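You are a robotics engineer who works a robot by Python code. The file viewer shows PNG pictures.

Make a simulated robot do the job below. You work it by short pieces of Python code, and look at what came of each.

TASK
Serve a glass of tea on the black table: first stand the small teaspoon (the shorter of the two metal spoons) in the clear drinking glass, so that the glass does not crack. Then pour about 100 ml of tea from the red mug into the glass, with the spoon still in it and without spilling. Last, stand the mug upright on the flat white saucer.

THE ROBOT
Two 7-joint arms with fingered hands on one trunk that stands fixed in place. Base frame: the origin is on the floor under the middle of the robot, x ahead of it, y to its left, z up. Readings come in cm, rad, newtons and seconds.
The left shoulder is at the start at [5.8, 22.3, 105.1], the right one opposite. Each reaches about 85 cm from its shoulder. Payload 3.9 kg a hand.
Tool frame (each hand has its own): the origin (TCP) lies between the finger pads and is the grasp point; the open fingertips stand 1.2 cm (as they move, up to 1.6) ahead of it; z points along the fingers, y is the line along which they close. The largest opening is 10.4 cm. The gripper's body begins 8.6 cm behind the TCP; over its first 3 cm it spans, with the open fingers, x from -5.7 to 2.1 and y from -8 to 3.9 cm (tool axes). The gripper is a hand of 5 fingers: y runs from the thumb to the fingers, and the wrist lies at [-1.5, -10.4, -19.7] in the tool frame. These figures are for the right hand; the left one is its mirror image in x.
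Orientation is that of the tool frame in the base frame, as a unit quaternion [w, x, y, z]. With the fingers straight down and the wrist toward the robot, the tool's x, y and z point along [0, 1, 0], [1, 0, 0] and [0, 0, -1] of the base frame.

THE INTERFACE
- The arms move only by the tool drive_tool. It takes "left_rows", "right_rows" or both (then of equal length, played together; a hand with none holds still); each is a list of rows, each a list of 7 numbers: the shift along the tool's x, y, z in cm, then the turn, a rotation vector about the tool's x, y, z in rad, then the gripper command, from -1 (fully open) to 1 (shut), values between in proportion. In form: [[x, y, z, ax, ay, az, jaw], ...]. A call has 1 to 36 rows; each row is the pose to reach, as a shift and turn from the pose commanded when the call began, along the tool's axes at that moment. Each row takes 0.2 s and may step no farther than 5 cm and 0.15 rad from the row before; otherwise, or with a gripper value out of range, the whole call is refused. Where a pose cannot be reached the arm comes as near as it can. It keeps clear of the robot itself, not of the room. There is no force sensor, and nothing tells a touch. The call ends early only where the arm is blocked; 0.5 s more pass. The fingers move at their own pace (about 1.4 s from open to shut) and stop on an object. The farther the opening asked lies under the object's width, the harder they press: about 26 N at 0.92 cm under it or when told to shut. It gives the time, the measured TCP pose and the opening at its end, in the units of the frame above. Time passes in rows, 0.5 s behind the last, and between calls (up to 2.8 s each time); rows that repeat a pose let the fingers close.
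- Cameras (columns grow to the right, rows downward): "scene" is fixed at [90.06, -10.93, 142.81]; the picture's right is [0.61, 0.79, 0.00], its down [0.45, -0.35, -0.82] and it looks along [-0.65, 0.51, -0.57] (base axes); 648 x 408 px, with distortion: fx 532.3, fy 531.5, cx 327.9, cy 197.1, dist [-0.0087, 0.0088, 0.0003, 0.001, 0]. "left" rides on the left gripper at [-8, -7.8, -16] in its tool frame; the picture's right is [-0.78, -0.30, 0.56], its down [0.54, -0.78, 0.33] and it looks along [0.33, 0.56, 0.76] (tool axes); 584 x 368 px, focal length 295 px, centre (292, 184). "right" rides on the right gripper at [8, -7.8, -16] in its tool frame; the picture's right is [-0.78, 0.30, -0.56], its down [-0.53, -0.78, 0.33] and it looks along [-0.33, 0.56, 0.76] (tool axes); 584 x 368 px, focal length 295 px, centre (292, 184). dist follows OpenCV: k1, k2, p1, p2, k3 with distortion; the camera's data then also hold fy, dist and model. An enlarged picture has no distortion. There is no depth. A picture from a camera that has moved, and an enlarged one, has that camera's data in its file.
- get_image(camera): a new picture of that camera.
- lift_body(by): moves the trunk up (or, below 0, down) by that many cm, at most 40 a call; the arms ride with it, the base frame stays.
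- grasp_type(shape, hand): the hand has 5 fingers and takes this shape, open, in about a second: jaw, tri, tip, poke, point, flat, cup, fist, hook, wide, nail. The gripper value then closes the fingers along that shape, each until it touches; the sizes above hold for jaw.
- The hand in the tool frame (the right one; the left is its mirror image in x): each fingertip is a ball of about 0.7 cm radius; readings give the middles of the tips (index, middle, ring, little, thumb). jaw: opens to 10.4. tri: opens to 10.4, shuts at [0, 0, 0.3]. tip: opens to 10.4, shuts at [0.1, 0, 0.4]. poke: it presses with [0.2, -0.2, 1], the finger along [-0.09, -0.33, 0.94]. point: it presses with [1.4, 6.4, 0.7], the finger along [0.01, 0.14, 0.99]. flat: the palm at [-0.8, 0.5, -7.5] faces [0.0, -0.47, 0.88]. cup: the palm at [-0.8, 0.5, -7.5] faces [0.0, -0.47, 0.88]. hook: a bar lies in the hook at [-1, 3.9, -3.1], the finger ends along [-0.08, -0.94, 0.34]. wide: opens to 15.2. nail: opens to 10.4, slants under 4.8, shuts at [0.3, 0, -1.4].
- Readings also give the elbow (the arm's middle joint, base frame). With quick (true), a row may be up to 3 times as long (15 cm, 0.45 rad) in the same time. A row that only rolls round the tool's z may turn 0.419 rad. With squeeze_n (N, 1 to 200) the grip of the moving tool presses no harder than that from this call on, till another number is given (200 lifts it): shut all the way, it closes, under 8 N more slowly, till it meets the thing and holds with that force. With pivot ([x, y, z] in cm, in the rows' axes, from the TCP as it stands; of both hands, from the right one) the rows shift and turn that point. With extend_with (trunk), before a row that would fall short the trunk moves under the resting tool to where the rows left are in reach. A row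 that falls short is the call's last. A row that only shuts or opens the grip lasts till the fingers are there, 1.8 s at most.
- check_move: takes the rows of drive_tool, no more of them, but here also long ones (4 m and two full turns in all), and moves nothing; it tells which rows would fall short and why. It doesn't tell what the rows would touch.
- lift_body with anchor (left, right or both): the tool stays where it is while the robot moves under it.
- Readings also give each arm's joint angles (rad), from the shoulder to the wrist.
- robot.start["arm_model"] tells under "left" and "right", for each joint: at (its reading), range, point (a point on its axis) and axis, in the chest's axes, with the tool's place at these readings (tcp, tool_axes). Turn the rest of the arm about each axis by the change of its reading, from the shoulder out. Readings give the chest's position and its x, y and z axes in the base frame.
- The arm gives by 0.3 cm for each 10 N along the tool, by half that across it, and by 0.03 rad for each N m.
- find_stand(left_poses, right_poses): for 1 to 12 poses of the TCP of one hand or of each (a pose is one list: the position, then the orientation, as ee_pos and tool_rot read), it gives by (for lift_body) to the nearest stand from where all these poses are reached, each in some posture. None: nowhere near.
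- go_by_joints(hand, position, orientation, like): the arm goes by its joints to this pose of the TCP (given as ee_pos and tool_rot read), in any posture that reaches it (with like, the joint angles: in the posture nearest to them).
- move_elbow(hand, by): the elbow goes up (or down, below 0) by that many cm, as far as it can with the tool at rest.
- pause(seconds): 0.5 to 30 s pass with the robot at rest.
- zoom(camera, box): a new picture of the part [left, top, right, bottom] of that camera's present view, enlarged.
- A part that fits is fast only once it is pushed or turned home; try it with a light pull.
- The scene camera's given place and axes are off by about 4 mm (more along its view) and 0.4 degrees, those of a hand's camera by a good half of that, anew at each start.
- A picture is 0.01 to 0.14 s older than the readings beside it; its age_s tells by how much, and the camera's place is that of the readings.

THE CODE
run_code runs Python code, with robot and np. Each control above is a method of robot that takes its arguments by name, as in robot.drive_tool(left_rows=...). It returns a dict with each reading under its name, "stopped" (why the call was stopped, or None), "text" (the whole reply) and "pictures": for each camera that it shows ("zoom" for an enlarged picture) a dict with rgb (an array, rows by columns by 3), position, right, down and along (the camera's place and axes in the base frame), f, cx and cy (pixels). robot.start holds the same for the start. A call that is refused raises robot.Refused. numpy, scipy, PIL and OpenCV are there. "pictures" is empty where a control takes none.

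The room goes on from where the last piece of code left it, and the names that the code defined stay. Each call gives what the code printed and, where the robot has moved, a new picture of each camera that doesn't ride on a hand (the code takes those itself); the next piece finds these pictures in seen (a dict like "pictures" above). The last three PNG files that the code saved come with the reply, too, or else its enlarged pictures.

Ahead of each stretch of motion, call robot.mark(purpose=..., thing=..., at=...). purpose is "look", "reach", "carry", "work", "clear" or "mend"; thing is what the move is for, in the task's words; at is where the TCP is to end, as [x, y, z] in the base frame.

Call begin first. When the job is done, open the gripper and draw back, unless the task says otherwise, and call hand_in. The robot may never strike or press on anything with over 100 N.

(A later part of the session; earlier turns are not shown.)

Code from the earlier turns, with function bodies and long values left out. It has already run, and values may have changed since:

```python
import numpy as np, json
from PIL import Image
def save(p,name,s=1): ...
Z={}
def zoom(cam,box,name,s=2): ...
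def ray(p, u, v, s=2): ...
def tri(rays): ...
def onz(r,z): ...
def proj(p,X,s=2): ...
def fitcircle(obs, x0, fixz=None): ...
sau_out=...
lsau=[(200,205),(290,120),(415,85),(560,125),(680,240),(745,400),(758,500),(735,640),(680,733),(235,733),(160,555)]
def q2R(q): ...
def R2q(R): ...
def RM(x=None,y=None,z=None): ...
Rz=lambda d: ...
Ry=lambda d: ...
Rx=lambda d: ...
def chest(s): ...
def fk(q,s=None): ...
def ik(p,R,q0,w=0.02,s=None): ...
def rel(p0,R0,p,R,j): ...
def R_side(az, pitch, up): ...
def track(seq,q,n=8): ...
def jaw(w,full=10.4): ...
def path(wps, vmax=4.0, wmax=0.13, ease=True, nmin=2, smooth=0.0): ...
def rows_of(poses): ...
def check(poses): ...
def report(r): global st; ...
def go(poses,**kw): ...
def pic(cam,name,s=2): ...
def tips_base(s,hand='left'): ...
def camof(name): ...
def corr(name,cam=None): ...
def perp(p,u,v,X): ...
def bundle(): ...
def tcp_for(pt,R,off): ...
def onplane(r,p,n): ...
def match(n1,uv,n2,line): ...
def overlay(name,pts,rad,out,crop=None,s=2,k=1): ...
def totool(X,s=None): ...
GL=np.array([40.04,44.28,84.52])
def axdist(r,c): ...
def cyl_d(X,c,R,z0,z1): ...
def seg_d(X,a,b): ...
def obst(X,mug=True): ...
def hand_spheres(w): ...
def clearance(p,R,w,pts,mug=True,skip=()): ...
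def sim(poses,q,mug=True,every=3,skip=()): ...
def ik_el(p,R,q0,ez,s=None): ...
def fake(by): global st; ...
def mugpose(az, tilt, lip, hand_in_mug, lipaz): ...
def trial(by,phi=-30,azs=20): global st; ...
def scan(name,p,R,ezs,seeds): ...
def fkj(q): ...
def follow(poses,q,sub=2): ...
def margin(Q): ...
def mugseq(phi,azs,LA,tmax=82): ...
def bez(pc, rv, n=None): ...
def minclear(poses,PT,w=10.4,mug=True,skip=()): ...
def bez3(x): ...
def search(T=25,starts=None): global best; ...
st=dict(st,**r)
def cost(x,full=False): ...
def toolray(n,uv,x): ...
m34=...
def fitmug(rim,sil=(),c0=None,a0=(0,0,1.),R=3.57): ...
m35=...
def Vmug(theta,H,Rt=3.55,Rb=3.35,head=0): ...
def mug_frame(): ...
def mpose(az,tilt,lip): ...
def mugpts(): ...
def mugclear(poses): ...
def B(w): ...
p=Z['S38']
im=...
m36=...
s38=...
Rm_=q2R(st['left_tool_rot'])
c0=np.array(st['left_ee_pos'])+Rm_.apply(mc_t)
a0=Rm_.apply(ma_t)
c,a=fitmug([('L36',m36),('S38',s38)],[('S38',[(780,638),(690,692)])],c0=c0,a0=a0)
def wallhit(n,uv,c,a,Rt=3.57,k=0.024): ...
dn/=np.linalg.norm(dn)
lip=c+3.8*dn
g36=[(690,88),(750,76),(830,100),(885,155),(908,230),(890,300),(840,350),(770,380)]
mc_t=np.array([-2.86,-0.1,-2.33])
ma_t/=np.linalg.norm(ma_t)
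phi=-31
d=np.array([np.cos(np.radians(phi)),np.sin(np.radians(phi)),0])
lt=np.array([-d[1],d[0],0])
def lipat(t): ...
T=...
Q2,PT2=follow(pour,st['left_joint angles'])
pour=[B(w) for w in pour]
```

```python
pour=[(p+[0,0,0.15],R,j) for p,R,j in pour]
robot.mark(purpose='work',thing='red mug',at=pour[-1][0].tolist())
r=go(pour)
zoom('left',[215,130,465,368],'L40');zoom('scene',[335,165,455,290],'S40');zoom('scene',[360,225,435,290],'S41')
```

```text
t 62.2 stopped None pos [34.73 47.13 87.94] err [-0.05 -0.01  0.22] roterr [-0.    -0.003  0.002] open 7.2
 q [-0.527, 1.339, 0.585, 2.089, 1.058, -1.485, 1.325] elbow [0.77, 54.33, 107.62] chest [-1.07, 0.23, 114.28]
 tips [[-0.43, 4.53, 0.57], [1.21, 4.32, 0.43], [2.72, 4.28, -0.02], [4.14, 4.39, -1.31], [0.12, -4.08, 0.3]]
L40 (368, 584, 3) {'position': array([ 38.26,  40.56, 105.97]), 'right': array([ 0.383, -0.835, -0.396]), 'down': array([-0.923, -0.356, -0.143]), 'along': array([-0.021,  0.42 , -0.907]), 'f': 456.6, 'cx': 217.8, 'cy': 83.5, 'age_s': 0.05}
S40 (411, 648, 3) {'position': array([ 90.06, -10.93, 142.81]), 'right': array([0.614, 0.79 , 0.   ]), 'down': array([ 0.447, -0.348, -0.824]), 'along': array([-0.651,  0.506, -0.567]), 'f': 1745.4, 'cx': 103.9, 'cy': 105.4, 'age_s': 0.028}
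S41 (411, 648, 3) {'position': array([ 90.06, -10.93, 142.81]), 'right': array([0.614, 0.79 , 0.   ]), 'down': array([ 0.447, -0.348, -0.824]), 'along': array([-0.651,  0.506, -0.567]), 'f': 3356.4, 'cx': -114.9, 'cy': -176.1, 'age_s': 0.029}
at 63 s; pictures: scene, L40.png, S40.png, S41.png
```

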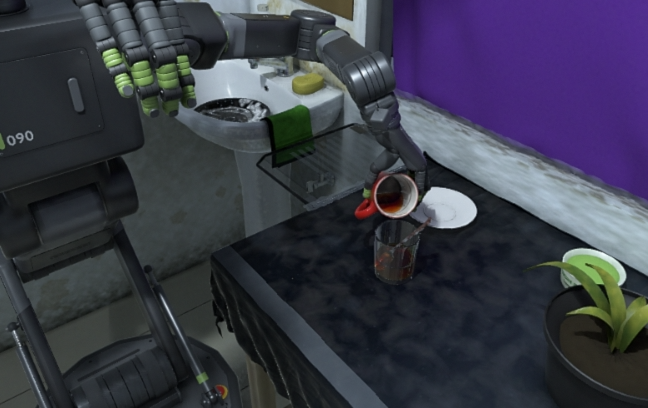

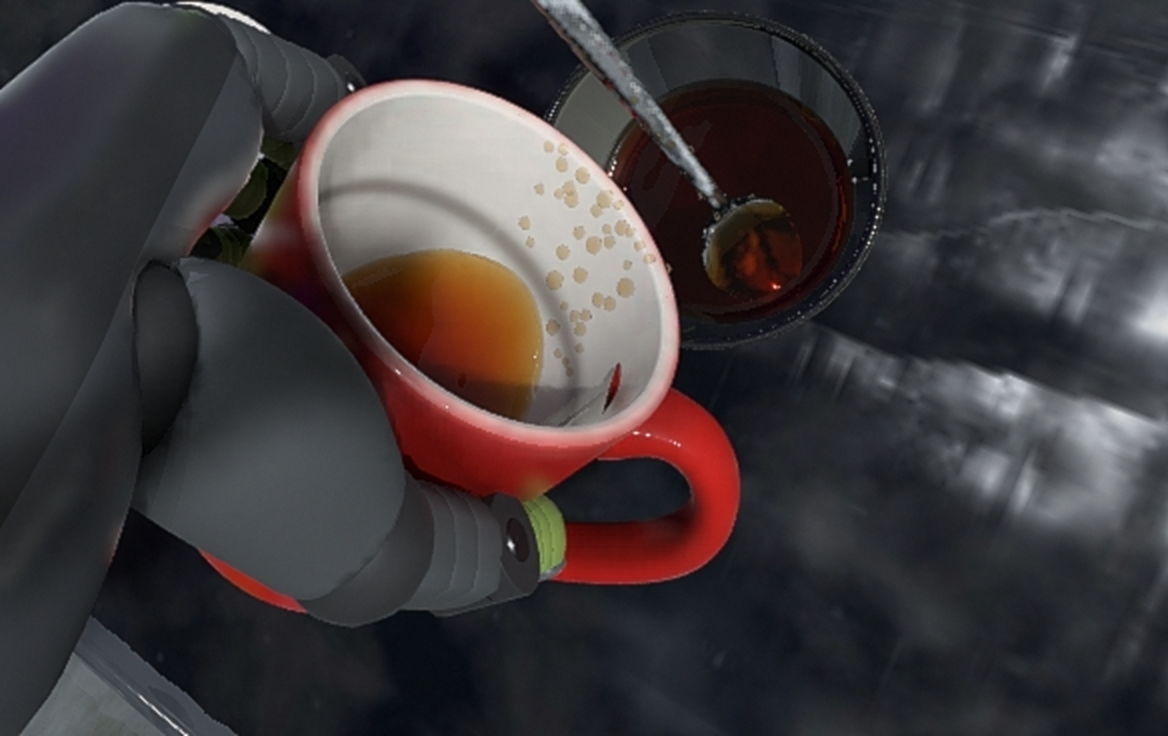

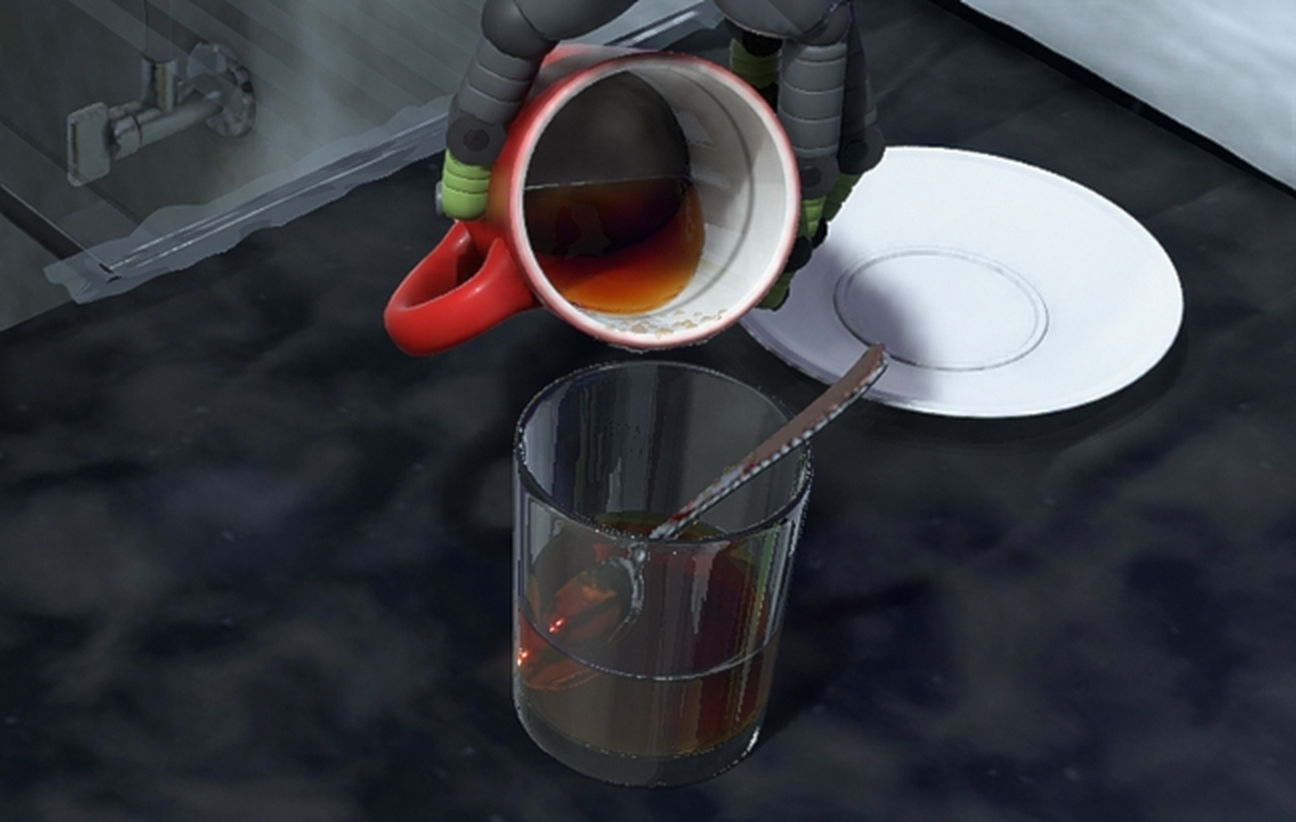

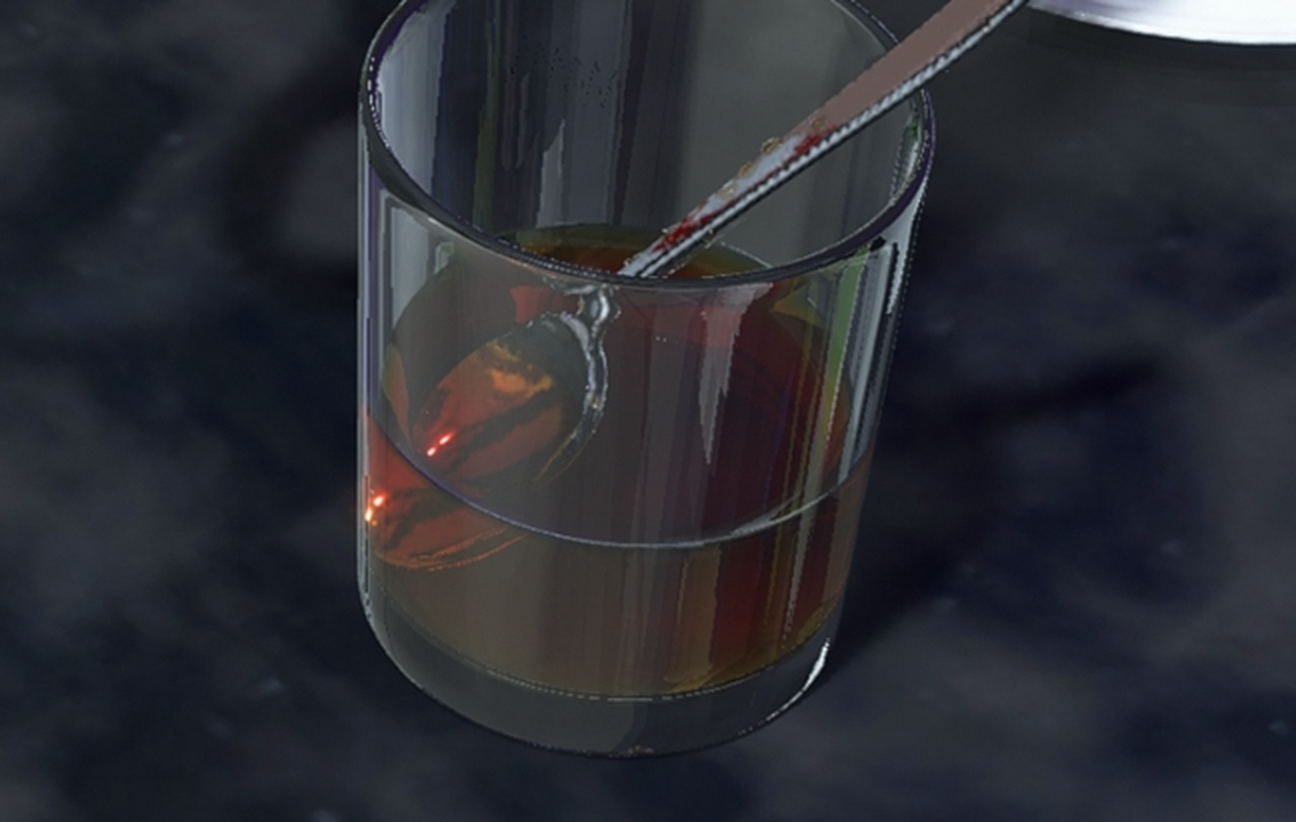

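```python
def glasshit(n,uv,near=True,cen=GL,R0=3.30,k=0.052):
    o,dd=ray(corr(n),*uv);t0=((cen[:2]-o[:2])@dd[:2])/(dd[:2]@dd[:2])
    tt=np.linspace(t0-20,t0+20,8000);X=o+tt[:,None]*dd;f=np.hypot(X[:,0]-cen[0],X[:,1]-cen[1])-(R0+k*(X[:,2]-76.56))
    i=np.where(np.diff(np.sign(f))!=0)[0]
    return X[i[0 if near else -1],2].round(2) if len(i) else None
print('level front',[glasshit('S41',uv) for uv in [(450,493),(550,534),(650,546),(750,531),(820,499)]])
print('level back',[glasshit('S41',uv,False) for uv in [(540,228),(600,224),(720,243)]])
print('floor front',[glasshit('S41',uv) for uv in [(450,657),(530,688),(630,699),(720,688)]])
lev=[(380,425),(450,493),(550,534),(650,546),(750,531),(820,499),(540,228),(600,224),(720,243),(400,318),(850,400)]
for z in (79,79.3): print(z,fitcircle([(corr('S41'),lev)],[40,44,79,3.4],z))
print('rim in S41',fitcircle([(corr('S41'),[(361,100),(400,205),(500,255),(680,286),(820,258),(905,195),(935,125)])],[40,44,79,3.4],84.52))
m40=[(317,190),(338,128),(415,94),(500,115),(590,182),(648,265),(665,338),(632,402),(558,427),(472,402),(385,335),(330,257)]
s40=[(523,200),(545,122),(600,78),(660,68),(730,90),(775,145),(787,210),(765,280),(715,325),(655,337),(590,315),(540,262)]
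Rm_=q2R(st['left_tool_rot']);c0=np.array(st['left_ee_pos'])+Rm_.apply(mc_t);a0=Rm_.apply(ma_t)
c,a=fitmug([('L40',m40),('S40',s40)],c0=c0,a0=a0)
zs=[]
for n,uv in [('L40',(350,272)),('L40',(440,249)),('L40',(510,272)),('L40',(542,340)),('L40',(530,405)),('S40',(620,313)),('S40',(680,295)),('S40',(704,240))]:
    X,s_=wallhit(n,uv,c,a);zs.append(X[2]);print('tea',n,uv,round(s_,2),X[2].round(2))
dn=np.array([0,0,-1.])+a*a[2];dn/=np.linalg.norm(dn);lipi=c+3.55*dn
th=np.degrees(np.arccos(a[2]));print('left in mug',Vmug(th,8.7,head=np.median(zs)-lipi[2]))
for h in (2.4,2.5,2.6,2.7,2.8,2.9): print(h,round(np.pi*h*(3.3**2+3.3*(3.3+.052*h)+(3.3+.052*h)**2)/3,1))
```

```text
level front [np.float64(79.36), np.float64(79.48), np.float64(79.52), np.float64(79.53), np.float64(79.43)]
level back [np.float64(79.65), np.float64(79.63), np.float64(79.65)]
floor front [np.float64(76.22), np.float64(76.39), np.float64(76.48), np.float64(76.46)]
79 (array([39.53, 44.69, 79.  ,  3.54]), np.float64(0.102))
79.3 (array([39.77, 44.42, 79.  ,  3.52]), np.float64(0.102))
rim in S41 (array([39.85, 44.24, 82.35,  4.  ]), np.float64(0.09))
mug [37.17 46.06 90.29] axis [ 0.757 -0.436  0.488] tilt 60.8 rms 0.067 | tool [-2.76 -0.01 -2.24] [-0.901 -0.017 -0.434]
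tea L40 (350, 272) 6.32 85.77
tea L40 (440, 249) 4.37 85.69
tea L40 (510, 272) 3.48 85.59
tea L40 (542, 340) 3.7 85.64
tea L40 (530, 405) 4.58 85.75
tea S40 (620, 313) 4.18 85.23
tea S40 (680, 295) 4.06 85.62
tea S40 (704, 240) 6.05 85.74
left in mug 33.78618007969698
2.4 85.3
2.5 88.9
2.6 92.6
2.7 96.4
2.8 100.1
2.9 103.8
at 63 s; pictures: none, as the robot has not moved
```

```python
ring_o={'s_saucer':[(405,445),(440,385),(520,350),(600,346),(700,370),(780,415),(820,490),(790,545),(730,578),(640,588),(530,568),(440,510)],'l_saucer':[(350,312),(390,280),(440,269),(500,285),(555,335),(588,410),(588,500),(560,570),(510,600),(470,605)]}
ring_i={'s_saucer':[(430,445),(460,395),(530,368),(600,364),(690,385),(760,425),(794,490),(770,532),(720,560),(640,571),(540,552),(460,502)],'l_saucer':[(358,335),(395,298),(440,288),(495,302),(545,348),(573,415),(574,490),(548,552),(505,582),(465,588)]}
print(fitcircle([(corr(k),v) for k,v in ring_o.items()],[33,64,76,3.3]),fitcircle([(corr(k),v) for k,v in ring_i.items()],[33,64,76,3.3]))
print(fitcircle([(corr('s_saucer'),sau_out),(corr('l_saucer'),lsau[:9])],[33,64,77,7.3]))
for z in (75.9,76.1,76.3): print(z,fitcircle([(corr('s_saucer'),ring_o['s_saucer'])],[33,64,76,3.3],z)[0],fitcircle([(corr('l_saucer'),ring_o['l_saucer'])],[33,64,76,3.3],z)[0])
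mc_t=np.array([-2.78,-0.03,-2.3]);ma_t=np.array([-0.908,-0.012,-0.418]);ma_t/=np.linalg.norm(ma_t)
SA=np.array([32.86,64.62,77.4])
def upright(az,zb,c=None):
    c=SA if c is None else c
    return mpose(az,0,np.r_[c[:2]+3.8*np.array([np.cos(np.radians(az)),np.sin(np.radians(az))]),zb+9.42])
for az in (-5,10,25):
    back=path([B(mpose(phi,50,GL-2.8*d+[0,0,5.5])),B(mpose((phi+az)/2,28,[36,53,92.5])),B(mpose(az,8,[36.3,62,91])),B(upright(az,79.3))],vmax=2.0,wmax=0.08,smooth=2)
    dn_=[B(upright(az,z)) for z in (78,77,76.2)]
    Q,PT=follow(back+dn_,st['left_joint angles']);print(az,len(back),margin(Q),np.abs(Q[:,5]).min().round(2),Q[-1].round(2),PT[-1,3],PT[:,3,0].min());print(minclear(back+dn_,PT,7.6,False));print(mugclear(back))
```

```text
(array([32.91, 64.5 , 76.19,  3.45]), np.float64(0.039)) (array([32.9 , 64.47, 76.17,  3.01]), np.float64(0.056))
(array([32.89, 64.55, 77.46,  7.48]), np.float64(0.032))
75.9 [32.67 64.84 75.99  3.46] [32.94 64.61 76.79  3.46]
76.1 [32.85 64.61 75.59  3.45] [32.92 64.52 76.    3.45]
76.3 [33.02 64.38 76.    3.44] [32.89 64.43 76.    3.44]
-5 18 [0.59 0.86 1.54 0.4  1.46 0.53 1.71] 0.74 [-0.29  0.46  0.98  1.54  1.41 -0.74  0.39] [-5.987 38.297 86.811] -9.839767935164847
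{'glass': (2.2, 'idx', 0), 'spoon': (3.7, 'idx', 0), 'plant': (19.1, 'idxPIP', 0), 'wall': (5.8, 'ringPIP', 17), 'saucer': (0.6, 'lit', 20), 'table': (2.5, 'lit', 20)}
{'glass': (1.05, 0), 'spoon': (2.74, 0), 'plant': (19.11, 0), 'wall': (9.31, 17), 'saucer': (1.9, 17), 'table': (3.8, 17)}
10 20 [0.59 0.81 1.58 0.37 1.81 0.53 1.71] 0.49 [-0.37  0.41  0.87  1.72  0.86 -0.49  1.03] [-8.369 36.735 86.812] -10.340881575068254
{'glass': (2.2, 'idx', 0), 'spoon': (3.7, 'idx', 0), 'plant': (19.1, 'idxPIP', 0), 'wall': (6.3, 'midPIP', 19), 'saucer': (0.6, 'lit', 22), 'table': (2.5, 'lit', 22)}
{'glass': (1.06, 0), 'spoon': (2.75, 0), 'plant': (19.12, 0), 'wall': (9.29, 19), 'saucer': (1.9, 19), 'table': (3.8, 19)}
25 23 [0.59 0.7  1.62 0.29 1.81 0.53 1.38] 0.58 [-0.28  0.3   0.82  1.84  0.18 -0.58  1.61] [-6.316 33.273 84.525] -10.209948702364356
{'glass': (2.2, 'idx', 0), 'spoon': (3.7, 'idx', 0), 'plant': (19.1, 'idxPIP', 0), 'wall': (6.9, 'midPIP', 22), 'saucer': (0.6, 'lit', 25), 'table': (2.5, 'lit', 25)}
{'glass': (1.06, 0), 'spoon': (2.75, 0), 'plant': (19.12, 0), 'wall': (9.31, 22), 'saucer': (1.9, 22), 'table': (3.8, 22)}
at 63 s; pictures: none, as the robot has not moved
```

```python
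SA=np.array([32.9,64.52,77.4]);az=0
bias=np.array([0.15,0.08,-0.18])
back=path([B(mpose(phi,51,GL-2.8*d+[0,0,5.8])),B(mpose((phi+az)/2,28,[36,53,92.5])),B(mpose(az,8,[36.3,62,90.8])),B(upright(az,78.4))],vmax=2.0,wmax=0.08,smooth=2)
print(mugclear(back));check(back+[B(upright(az,76))])
robot.mark(purpose='carry',thing='red mug',at=upright(az,76.2)[0].tolist())
r=go(back)
zoom('left',[215,130,465,368],'L42');zoom('scene',[385,140,495,240],'S42')
```

```text
{'glass': (1.12, 0), 'spoon': (2.79, 0), 'plant': (19.14, 0), 'wall': (9.49, 18), 'saucer': (0.94, 18), 'table': (2.84, 18)}
every row is in reach
left fingertips at the last pose, as now bent (base frame): [[35.9, 68.4, 82.1], [35.0, 68.3, 80.7], [34.0, 68.6, 79.4], [32.3, 69.3, 78.6], [32.8, 60.2, 81.9]]
t 67.6 stopped None pos [33.79 64.29 84.24] err [-0.14 -0.02  0.09] roterr [ 0.005 -0.003 -0.001] open 7.32
 q [-0.349, 0.447, 0.965, 1.684, 1.23, -0.661, 0.644] elbow [-7.59, 37.9, 87.44] chest [-1.05, 0.3, 114.51]
 tips [[-0.54, 4.56, 0.64], [1.21, 4.32, 0.43], [2.82, 4.3, 0.02], [4.14, 4.39, -1.31], [0.01, -4.06, 0.35]]
L42 (368, 584, 3) {'position': array([20.73, 60.33, 98.41]), 'right': array([ 0.701, -0.531,  0.476]), 'down': array([-0.163, -0.769, -0.618]), 'along': array([ 0.694,  0.355, -0.626]), 'f': 456.6, 'cx': 217.8, 'cy': 83.5, 'age_s': 0.043}
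S42 (411, 648, 3) {'position': array([ 90.06, -10.93, 142.81]), 'right': array([0.614, 0.79 , 0.   ]), 'down': array([ 0.447, -0.348, -0.824]), 'along': array([-0.651,  0.506, -0.567]), 'f': 2180.7, 'cx': -135.3, 'cy': 234.5, 'age_s': 0.027}
at 68 s; pictures: scene, L42.png, S42.png
```

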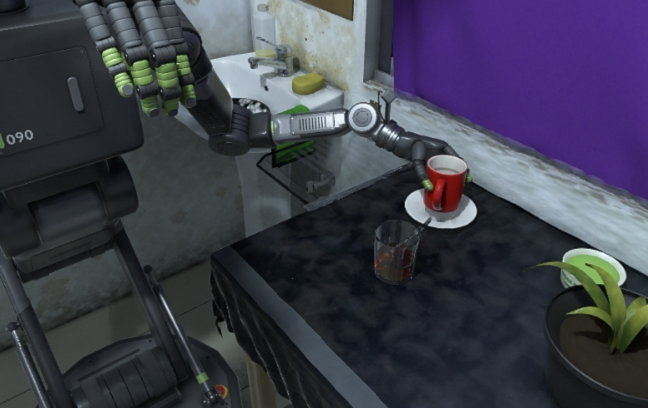

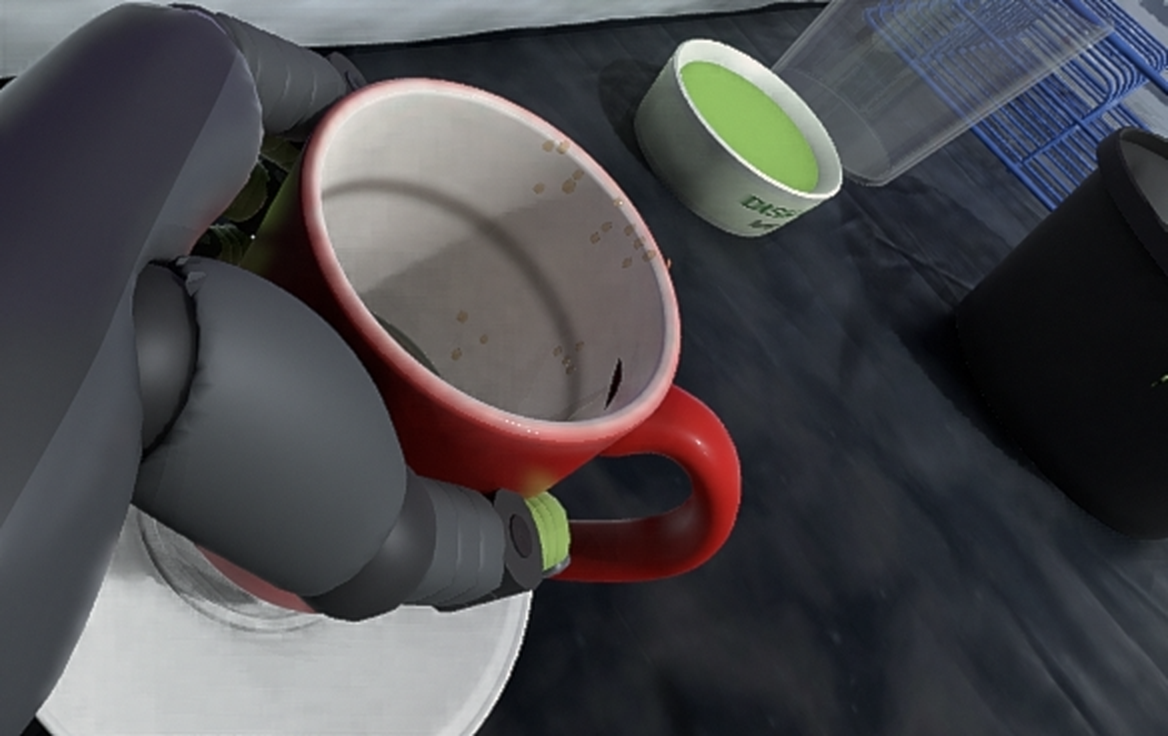

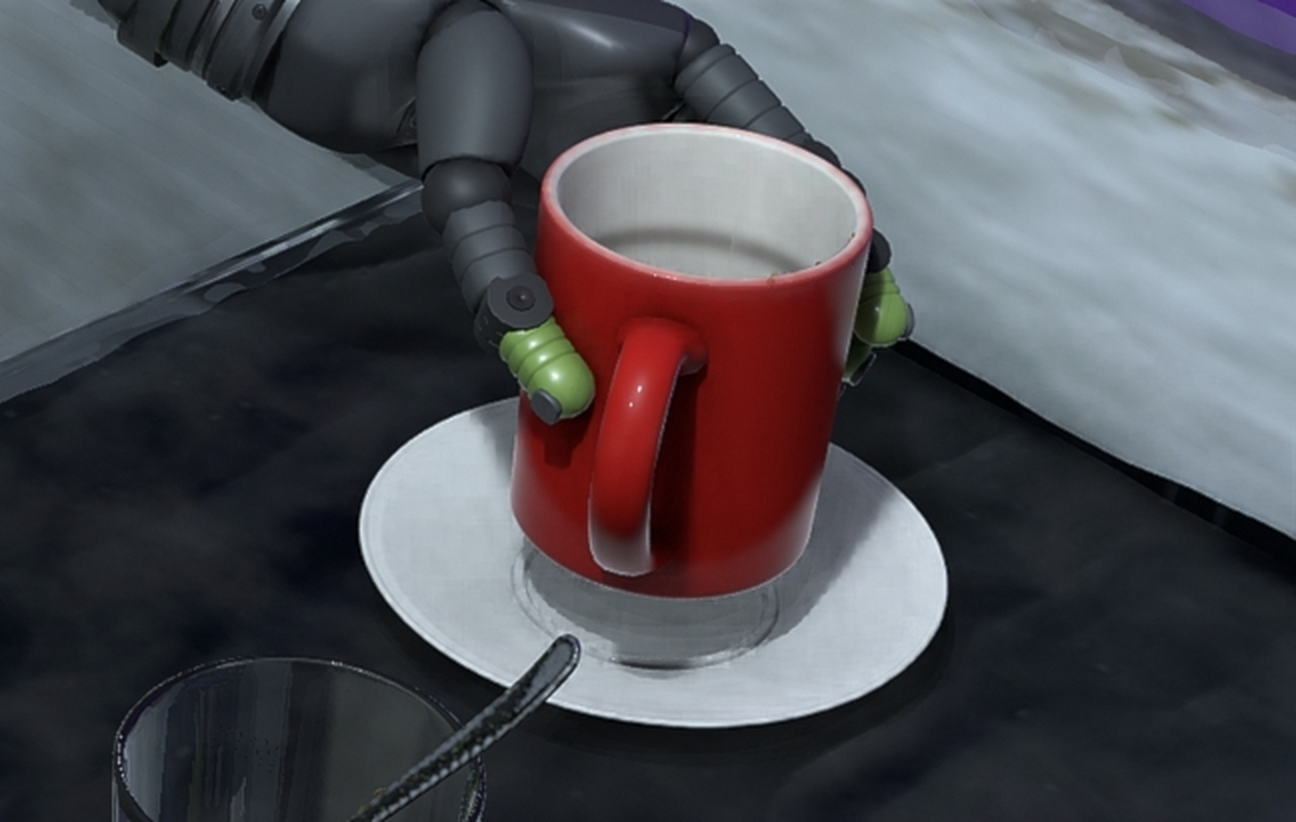

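```python
m42=[(320,188),(341,126),(417,92),(502,113),(592,180),(650,262),(667,334),(634,398),(560,422),(474,398),(388,332),(333,255)]
s42=[(556,192),(590,148),(680,131),(770,145),(835,182),(858,222),(825,262),(740,278),(640,263),(580,229)]
Rm_=q2R(st['left_tool_rot']);c0=np.array(st['left_ee_pos'])+Rm_.apply(mc_t);a0=Rm_.apply(ma_t)
c,a=fitmug([('L42',m42)],c0=c0,a0=a0)
c,a=fitmug([('L42',m42),('S42',s42)],[('S42',[(511,490),(518,400),(540,205),(812,530),(832,430)])],c0=c0,a0=a0)
print('bottom centre',c-9.42*a,c-9.42*a-[32.9,64.52,76.2])
for uv in [(378,318),(405,337),(432,370)]: X,s_=wallhit('L42',uv,c,a);print('tea depth under rim',s_)
print('ring by L42',fitcircle([(corr('L42'),[(138,520),(150,560),(185,602),(230,626),(275,632),(320,624)])],[33,64,76,3.45],76.19),'rim',fitcircle([(corr('L42'),[(531,600),(518,660),(470,733),(38,722)])],[33,64,76,7.5],77.46))
zoom('left',[385,100,560,215],'L43')
```

```text
mug [32.69 64.51 88.04] axis [0.008 0.017 1.   ] tilt 1.1 rms 0.023 | tool [-2.99 -0.15 -2.59] [-0.91   0.012 -0.415]
mug [32.93 64.59 87.82] axis [-0.01  0.01  1.  ] tilt 0.8 rms 0.032 | tool [-2.87  0.   -2.32] [-0.903 -0.    -0.429]
bottom centre [33.029 64.494 78.4  ] [ 0.129 -0.026  2.2  ]
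tea depth under rim 7.548063415444166
tea depth under rim 7.577249260835525
tea depth under rim 7.693055495320425
ring by L42 (array([32.83, 64.65, 76.  ,  3.49]), np.float64(0.026)) rim (array([32.86, 64.8 , 75.99,  7.58]), np.float64(0.04))
L43 (368, 584, 3) {'position': array([20.73, 60.33, 98.41]), 'right': array([ 0.701, -0.531,  0.476]), 'down': array([-0.163, -0.769, -0.618]), 'along': array([ 0.694,  0.355, -0.626]), 'f': 945.0, 'cx': -285.6, 'cy': 268.8, 'age_s': 0.043}
at 68 s; pictures: L43.png
```

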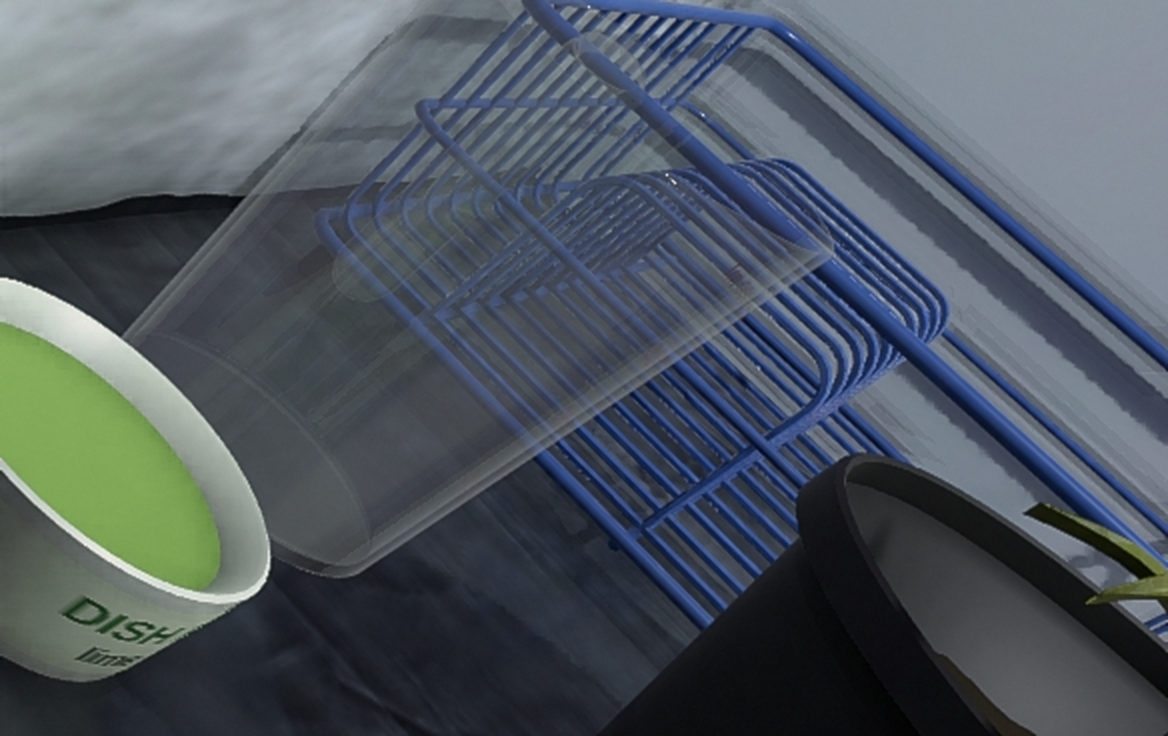

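```python
zoom('left',[290,215,385,275],'L44');zoom('scene',[360,212,440,290],'S44')
c42,a42=fitmug([('L42',m42)],c0=c0,a0=a0)
c35,a35=fitmug([('L35',m35)],c0=[57.4,28,88])
print('initial',[round(wallhit('L35',uv,c35,a35)[1],2) for uv in [(420,250),(470,260),(530,298),(578,370),(592,410)]])
c34,a34=fitmug([('L34',m34)],c0=[57.4,28,85])
print('initial',[round(wallhit('L34',uv,c34,a34)[1],2) for uv in [(430,260),(480,272),(545,318),(590,385),(603,430)]])
print('now',[round(wallhit('L42',uv,c42,a42)[1],2) for uv in [(378,318),(405,337),(432,370)]])
print('ring mark',[round(wallhit('L35',uv,c35,a35)[1],2) for uv in [(450,188),(560,228),(645,345)]],[round(wallhit('L42',uv,c42,a42)[1],2) for uv in [(372,184),(482,223),(565,340)]])
g40=[(620,42),(700,12),(780,25),(850,80),(885,170),(870,250),(810,318),(720,349),(552,115)]
gc,_=fitcircle([(corr('L40'),g40)],[40,44,84.5,4],84.52);print(gc)
t40=[(612,165),(670,93),(725,79),(790,97),(835,140),(851,195)]
for z in (79.0,79.3,79.6): print(z,[round(float(np.hypot(*(onz(ray(corr('L40'),u,v),z)[:2]-gc[:2]))),2) for u,v in t40])
```

```text
L44 (368, 584, 3) {'position': array([20.73, 60.33, 98.41]), 'right': array([ 0.701, -0.531,  0.476]), 'down': array([-0.163, -0.769, -0.618]), 'along': array([ 0.694,  0.355, -0.626]), 'f': 1811.2, 'cx': 12.9, 'cy': -190.1, 'age_s': 0.043}
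S44 (411, 648, 3) {'position': array([ 90.06, -10.93, 142.81]), 'right': array([0.614, 0.79 , 0.   ]), 'down': array([ 0.447, -0.348, -0.824]), 'along': array([-0.651,  0.506, -0.567]), 'f': 2796.4, 'cx': -54.9, 'cy': -78.3, 'age_s': 0.027}
mug [32.69 64.51 88.04] axis [0.008 0.017 1.   ] tilt 1.1 rms 0.023 | tool [-2.99 -0.15 -2.59] [-0.91   0.012 -0.415]
mug [57.42 28.24 87.9 ] axis [ 0.011 -0.012  1.   ] tilt 0.9 rms 0.023 | tool [-17.13 -27.16  28.98] [-0.915 -0.015 -0.404]
initial [np.float64(5.22), np.float64(5.18), np.float64(5.17), np.float64(5.23), np.float64(5.11)]
mug [57.16 27.81 85.04] axis [ 0.016 -0.013  1.   ] tilt 1.2 rms 0.034 | tool [-14.48 -27.63  30.07] [-0.917 -0.014 -0.4  ]
initial [np.float64(5.15), np.float64(5.13), np.float64(5.15), np.float64(5.1), np.float64(5.01)]
now [np.float64(7.28), np.float64(7.3), np.float64(7.42)]
ring mark [np.float64(2.9), np.float64(2.9), np.float64(2.88)] [np.float64(2.82), np.float64(2.82), np.float64(2.96)]
[39.99 44.19 84.5   3.9 ]
79.0 [3.45, 3.64, 3.63, 3.5, 3.41, 3.31]
79.3 [3.38, 3.55, 3.56, 3.45, 3.38, 3.31]
79.6 [3.3, 3.47, 3.48, 3.4, 3.36, 3.3]
at 68 s; pictures: L44.png, S44.png
```

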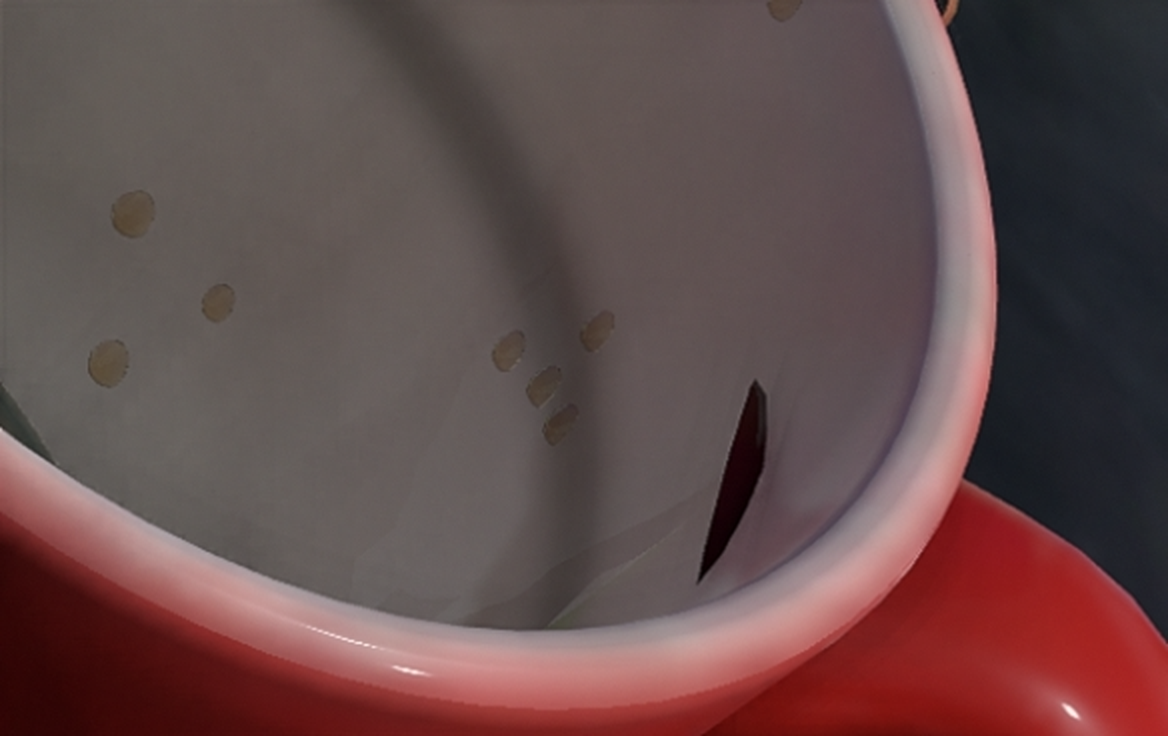

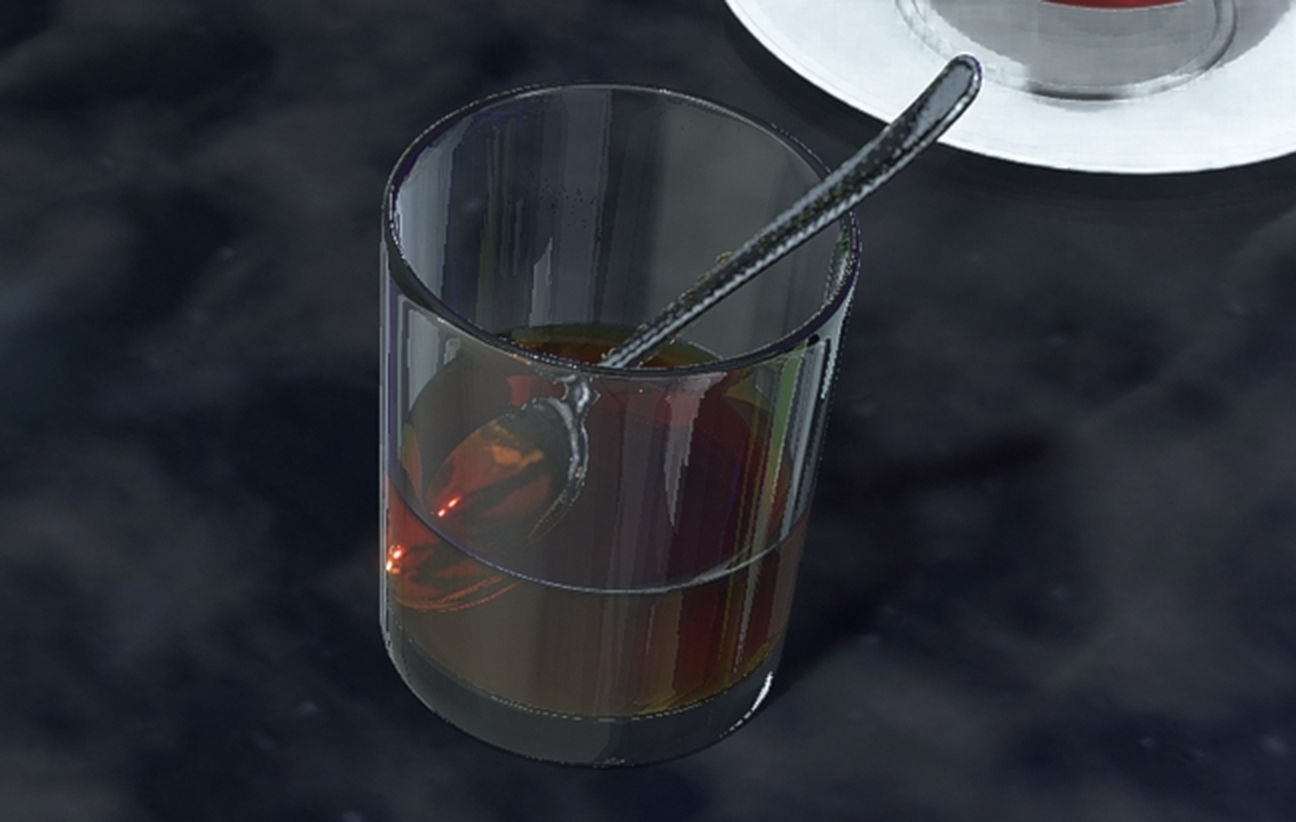

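```python
mc_t=np.array([-2.84,-0.03,-2.3]);ma_t=np.array([-0.905,-0.008,-0.425]);ma_t/=np.linalg.norm(ma_t)
bias=np.array([0.12,0.05,-0.1])
def lipat(t): return GL+d*np.interp(t,[45,58,68,79],[-1.9,-1.8,-1.5,-1.0])-0.2*lt+[0,0,np.interp(t,[45,53,58,68,79],[4.7,3.4,2.8,2.2,1.7])]
go1=path([B(mpose(az,8,[36.3,62,90.8])),B(mpose((phi+az)/2,28,[36,53,92.5])),B(mpose(phi,51,GL-2.8*d+[0,0,5.8])),B(mpose(phi,65,lipat(65)))],vmax=2.2,wmax=0.09,smooth=1.5)
top=[B(mpose(phi,t,lipat(t))) for t in (67.5,71,74.5,77.3,79.3,80.5,80.5,80.5,80.5,80.5,80.5,80.5,79.5,76.5,72.5,69,67)]
ps=go1+top
Q,PT=follow(ps,st['left_joint angles']);print(len(ps),margin(Q),np.abs(np.diff(Q,axis=0)).max(),Q[-6].round(2));print(minclear(ps,PT,7.6,False));print(mugclear(ps))
check(ps[:36])
```

```text
34 [0.48 0.71 1.56 0.39 1.56 0.51 1.52] 0.11671997734840045 [-0.67  1.86  0.45  1.95  1.3  -1.43  1.48]
{'glass': (1.8, 'idx', 21), 'spoon': (2.5, 'idxPIP', 21), 'plant': (17.6, 'idxPIP', 21), 'wall': (6.5, 'ringPIP', 0), 'saucer': (3.4, 'lit', 0), 'table': (5.3, 'lit', 0)}
{'glass': (0.86, 32), 'spoon': (1.82, 28), 'plant': (18.14, 22), 'wall': (9.92, 0), 'saucer': (1.51, 0), 'table': (3.41, 0)}
every row is in reach
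left fingertips at the last pose, as now bent (base frame): [[37.6, 50.0, 86.3], [36.2, 50.8, 86.6], [35.0, 51.9, 86.9], [34.2, 53.1, 88.3], [32.2, 43.7, 89.1]]
at 68 s; pictures: scene
```

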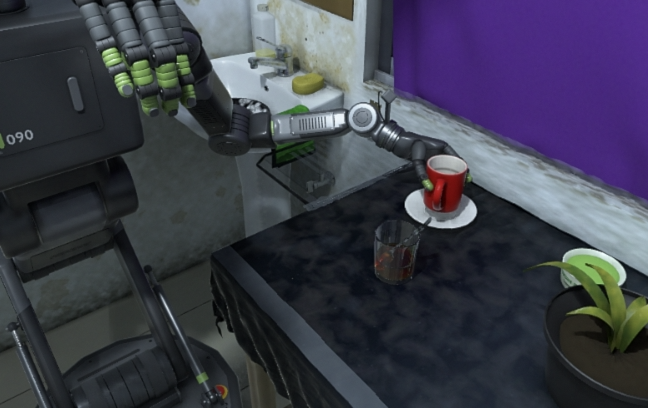

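```python
robot.mark(purpose='mend',thing='red mug',at=ps[-1][0].tolist())
r=go(ps)
zoom('left',[215,130,465,368],'L45');zoom('scene',[335,165,455,290],'S45');zoom('scene',[360,225,435,290],'S46')
```

```text
t 75.0 stopped None pos [34.74 46.94 88.29] err [-0.08 -0.06  0.27] roterr [-0.001  0.001 -0.001] open 7.41
 q [-0.489, 1.463, 0.478, 2.065, 1.1, -1.491, 1.361] elbow [3.07, 55.09, 110.99] chest [-1.07, 0.26, 114.56]
 tips [[-0.49, 4.94, 0.54], [1.08, 4.26, 0.43], [2.82, 4.3, 0.02], [4.14, 4.39, -1.31], [0.02, -4.19, 0.31]]
L45 (368, 584, 3) {'position': array([ 39.5 ,  39.35, 105.51]), 'right': array([ 0.327, -0.822, -0.466]), 'down': array([-0.941, -0.327, -0.085]), 'along': array([-0.082,  0.467, -0.881]), 'f': 456.6, 'cx': 217.8, 'cy': 83.5, 'age_s': 0.032}
S45 (411, 648, 3) {'position': array([ 90.06, -10.93, 142.81]), 'right': array([0.614, 0.79 , 0.   ]), 'down': array([ 0.447, -0.348, -0.824]), 'along': array([-0.651,  0.506, -0.567]), 'f': 1745.4, 'cx': 103.9, 'cy': 105.4, 'age_s': 0.051}
S46 (411, 648, 3) {'position': array([ 90.06, -10.93, 142.81]), 'right': array([0.614, 0.79 , 0.   ]), 'down': array([ 0.447, -0.348, -0.824]), 'along': array([-0.651,  0.506, -0.567]), 'f': 3356.4, 'cx': -114.9, 'cy': -176.1, 'age_s': 0.051}
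at 76 s; pictures: scene, L45.png, S45.png, S46.png
```

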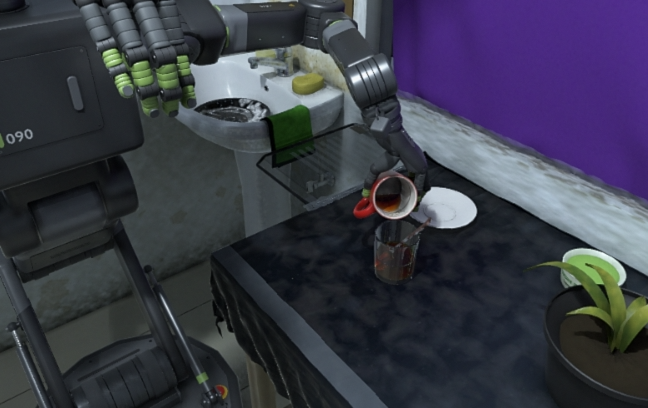

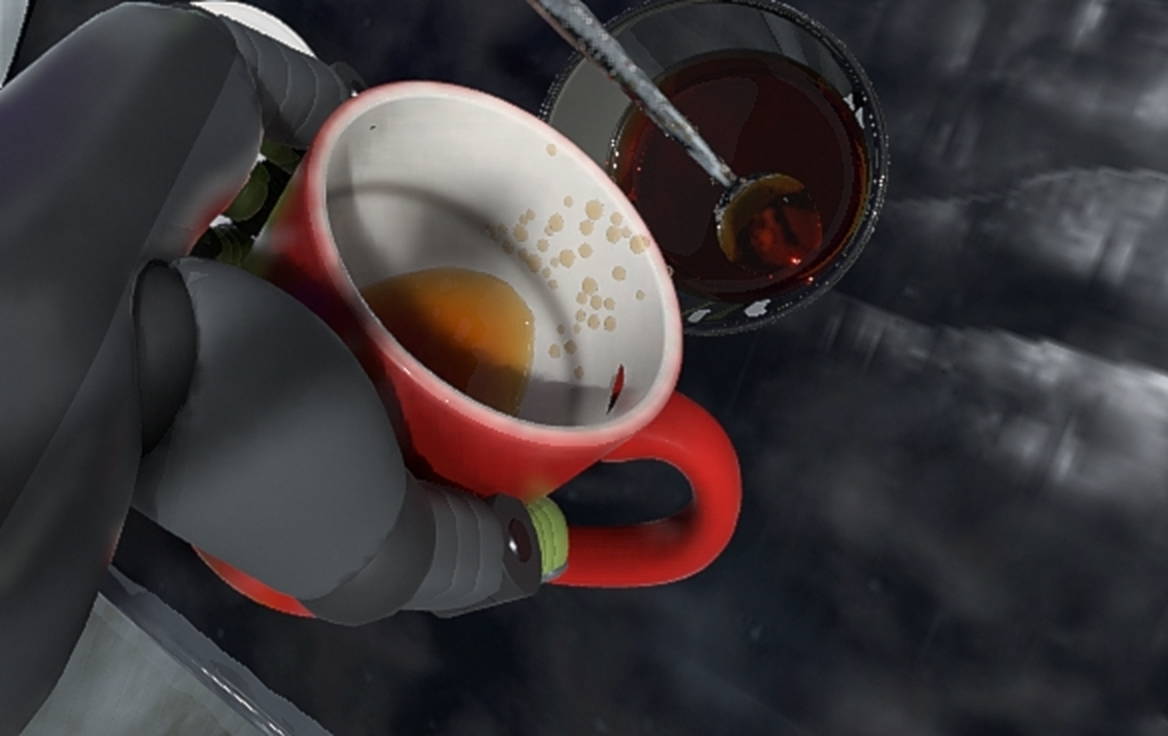

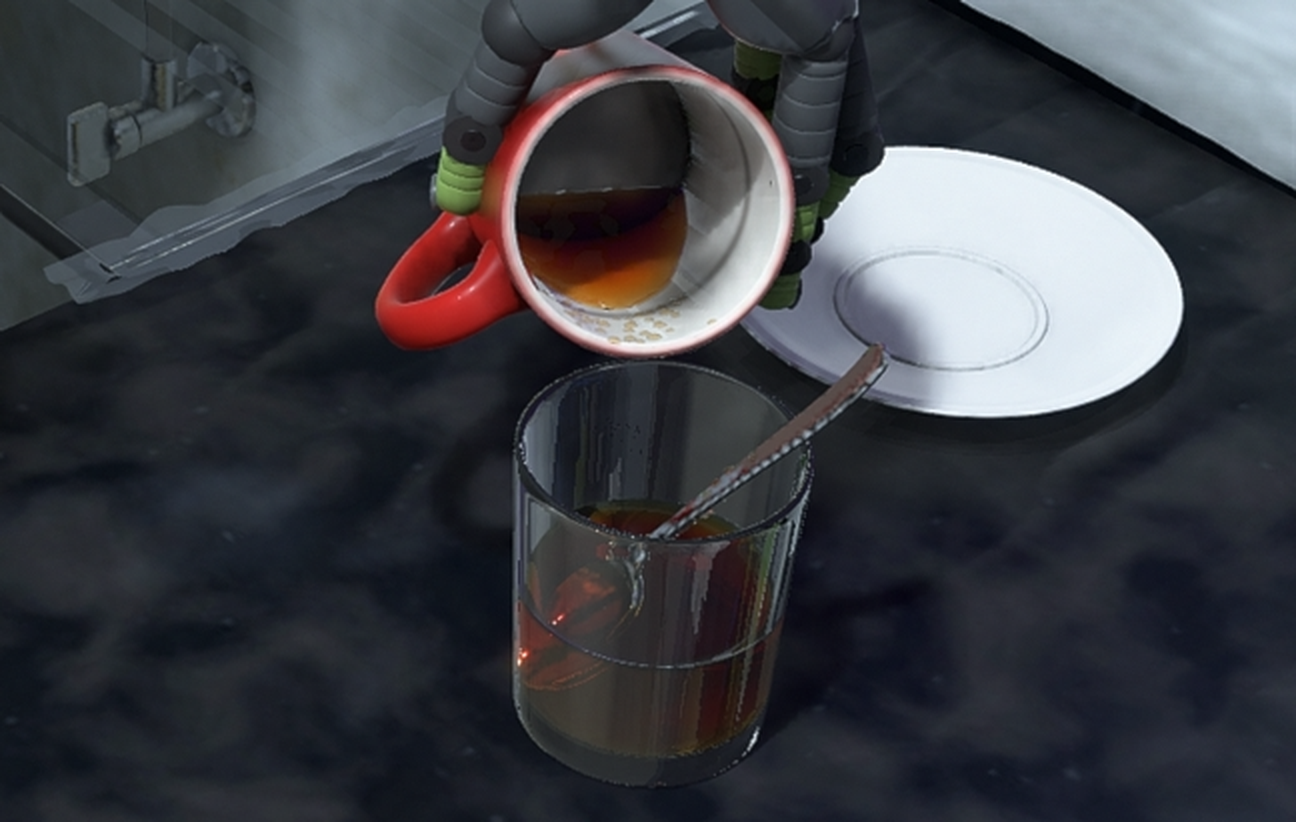

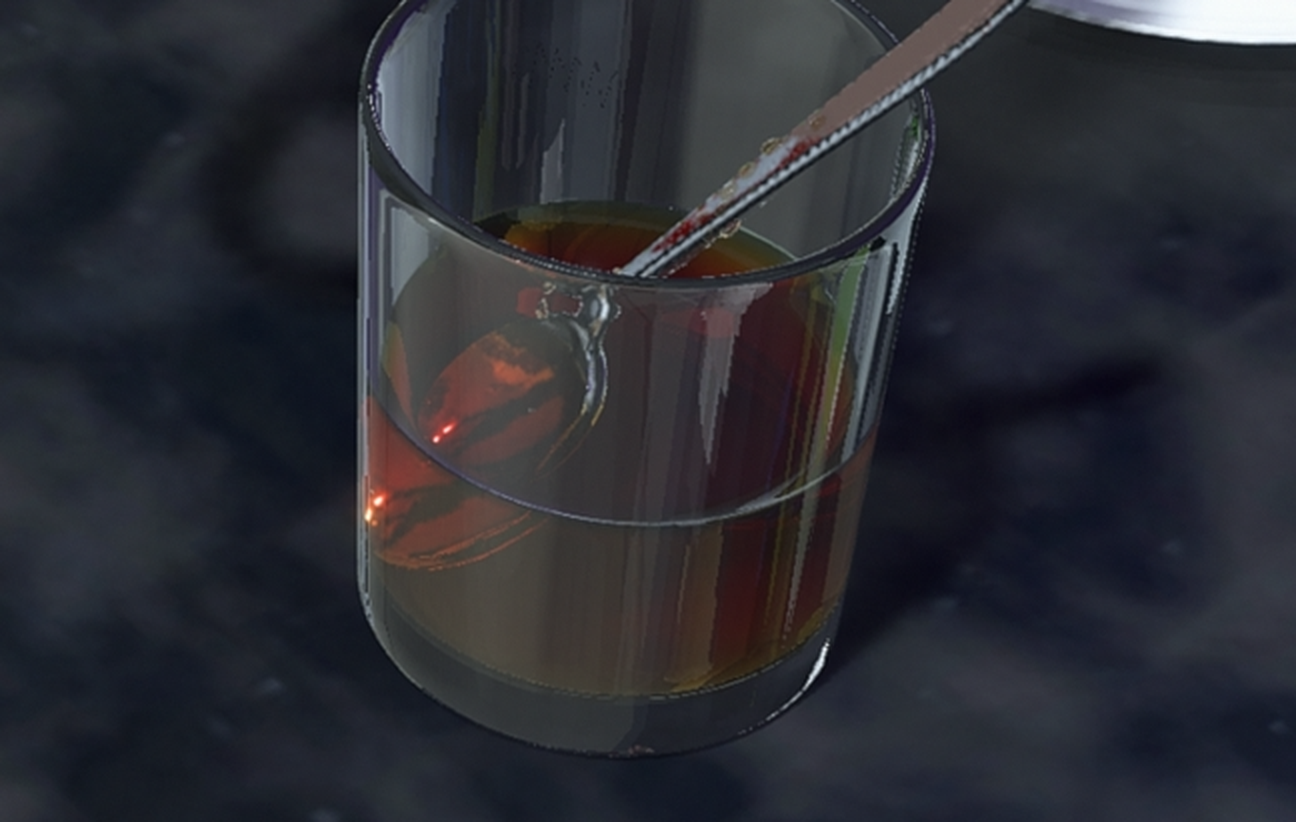

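```python
print('level front',[glasshit('S46',uv) for uv in [(450,472),(550,512),(650,524),(750,509),(820,478)]],'back',[glasshit('S46',uv,False) for uv in [(540,205),(600,201),(750,232)]])
m45=[(327,190),(346,128),(420,96),(504,117),(594,184),(651,267),(669,338),(636,402),(562,427),(476,402),(392,335),(338,257)]
s45=[(515,210),(537,135),(590,93),(652,80),(722,102),(767,155),(780,220),(760,287),(710,332),(648,345),(583,322),(533,270)]
Rm_=q2R(st['left_tool_rot']);c0=np.array(st['left_ee_pos'])+Rm_.apply(mc_t);a0=Rm_.apply(ma_t)
for obs in ([('L45',m45)],[('L45',m45),('S45',s45)]):
    c,a=fitmug(obs,c0=c0,a0=a0)
    hits=[wallhit('L45',uv,c,a) for uv in [(372,283),(450,268),(510,287),(533,325)]]
    print([(round(s_,2),X[2].round(2)) for X,s_ in hits])
    dn=np.array([0,0,-1.])+a*a[2];dn/=np.linalg.norm(dn);lipi=c+3.57*dn;th=np.degrees(np.arccos(a[2]))
    print('left',Vmug(th,8.7,3.57,3.36,head=np.median([X[2] for X,s_ in hits])-lipi[2]))
print('floor edge depth',[round(wallhit('S45',uv,c,a)[1],2) for uv in [(680,100),(690,140),(688,175)]])
print('floor line z',[onplane(ray(corr('S45'),*uv),c-8.7*a,a)[2].round(2) for uv in [(530,195),(600,192),(670,188)]])
```

```text
level front [np.float64(79.75), np.float64(79.9), np.float64(79.95), np.float64(79.98), np.float64(79.91)] back [np.float64(80.07), np.float64(80.05), np.float64(80.04)]
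mug [37.33 45.48 90.39] axis [ 0.798 -0.478  0.367] tilt 68.5 rms 0.025 | tool [-2.9  -0.18 -2.2 ] [-0.915  0.002 -0.404]
[(np.float64(6.15), np.float64(86.1)), (np.float64(4.45), np.float64(85.93)), (np.float64(3.6), np.float64(85.85)), (np.float64(3.65), np.float64(85.87))]
left 19.05366232204051
mug [37.33 45.62 90.2 ] axis [ 0.783 -0.483  0.393] tilt 66.8 rms 0.09 | tool [-2.81 -0.02 -2.05] [-0.905 -0.018 -0.425]
[(np.float64(6.52), np.float64(85.62)), (np.float64(4.71), np.float64(85.54)), (np.float64(3.79), np.float64(85.53)), (np.float64(3.81), np.float64(85.58))]
left 18.944506324531666
floor edge depth [np.float64(8.83), np.float64(8.94), np.float64(8.87)]
floor line z [np.float64(85.78), np.float64(85.75), np.float64(85.74)]
at 76 s; pictures: none, as the robot has not moved
```

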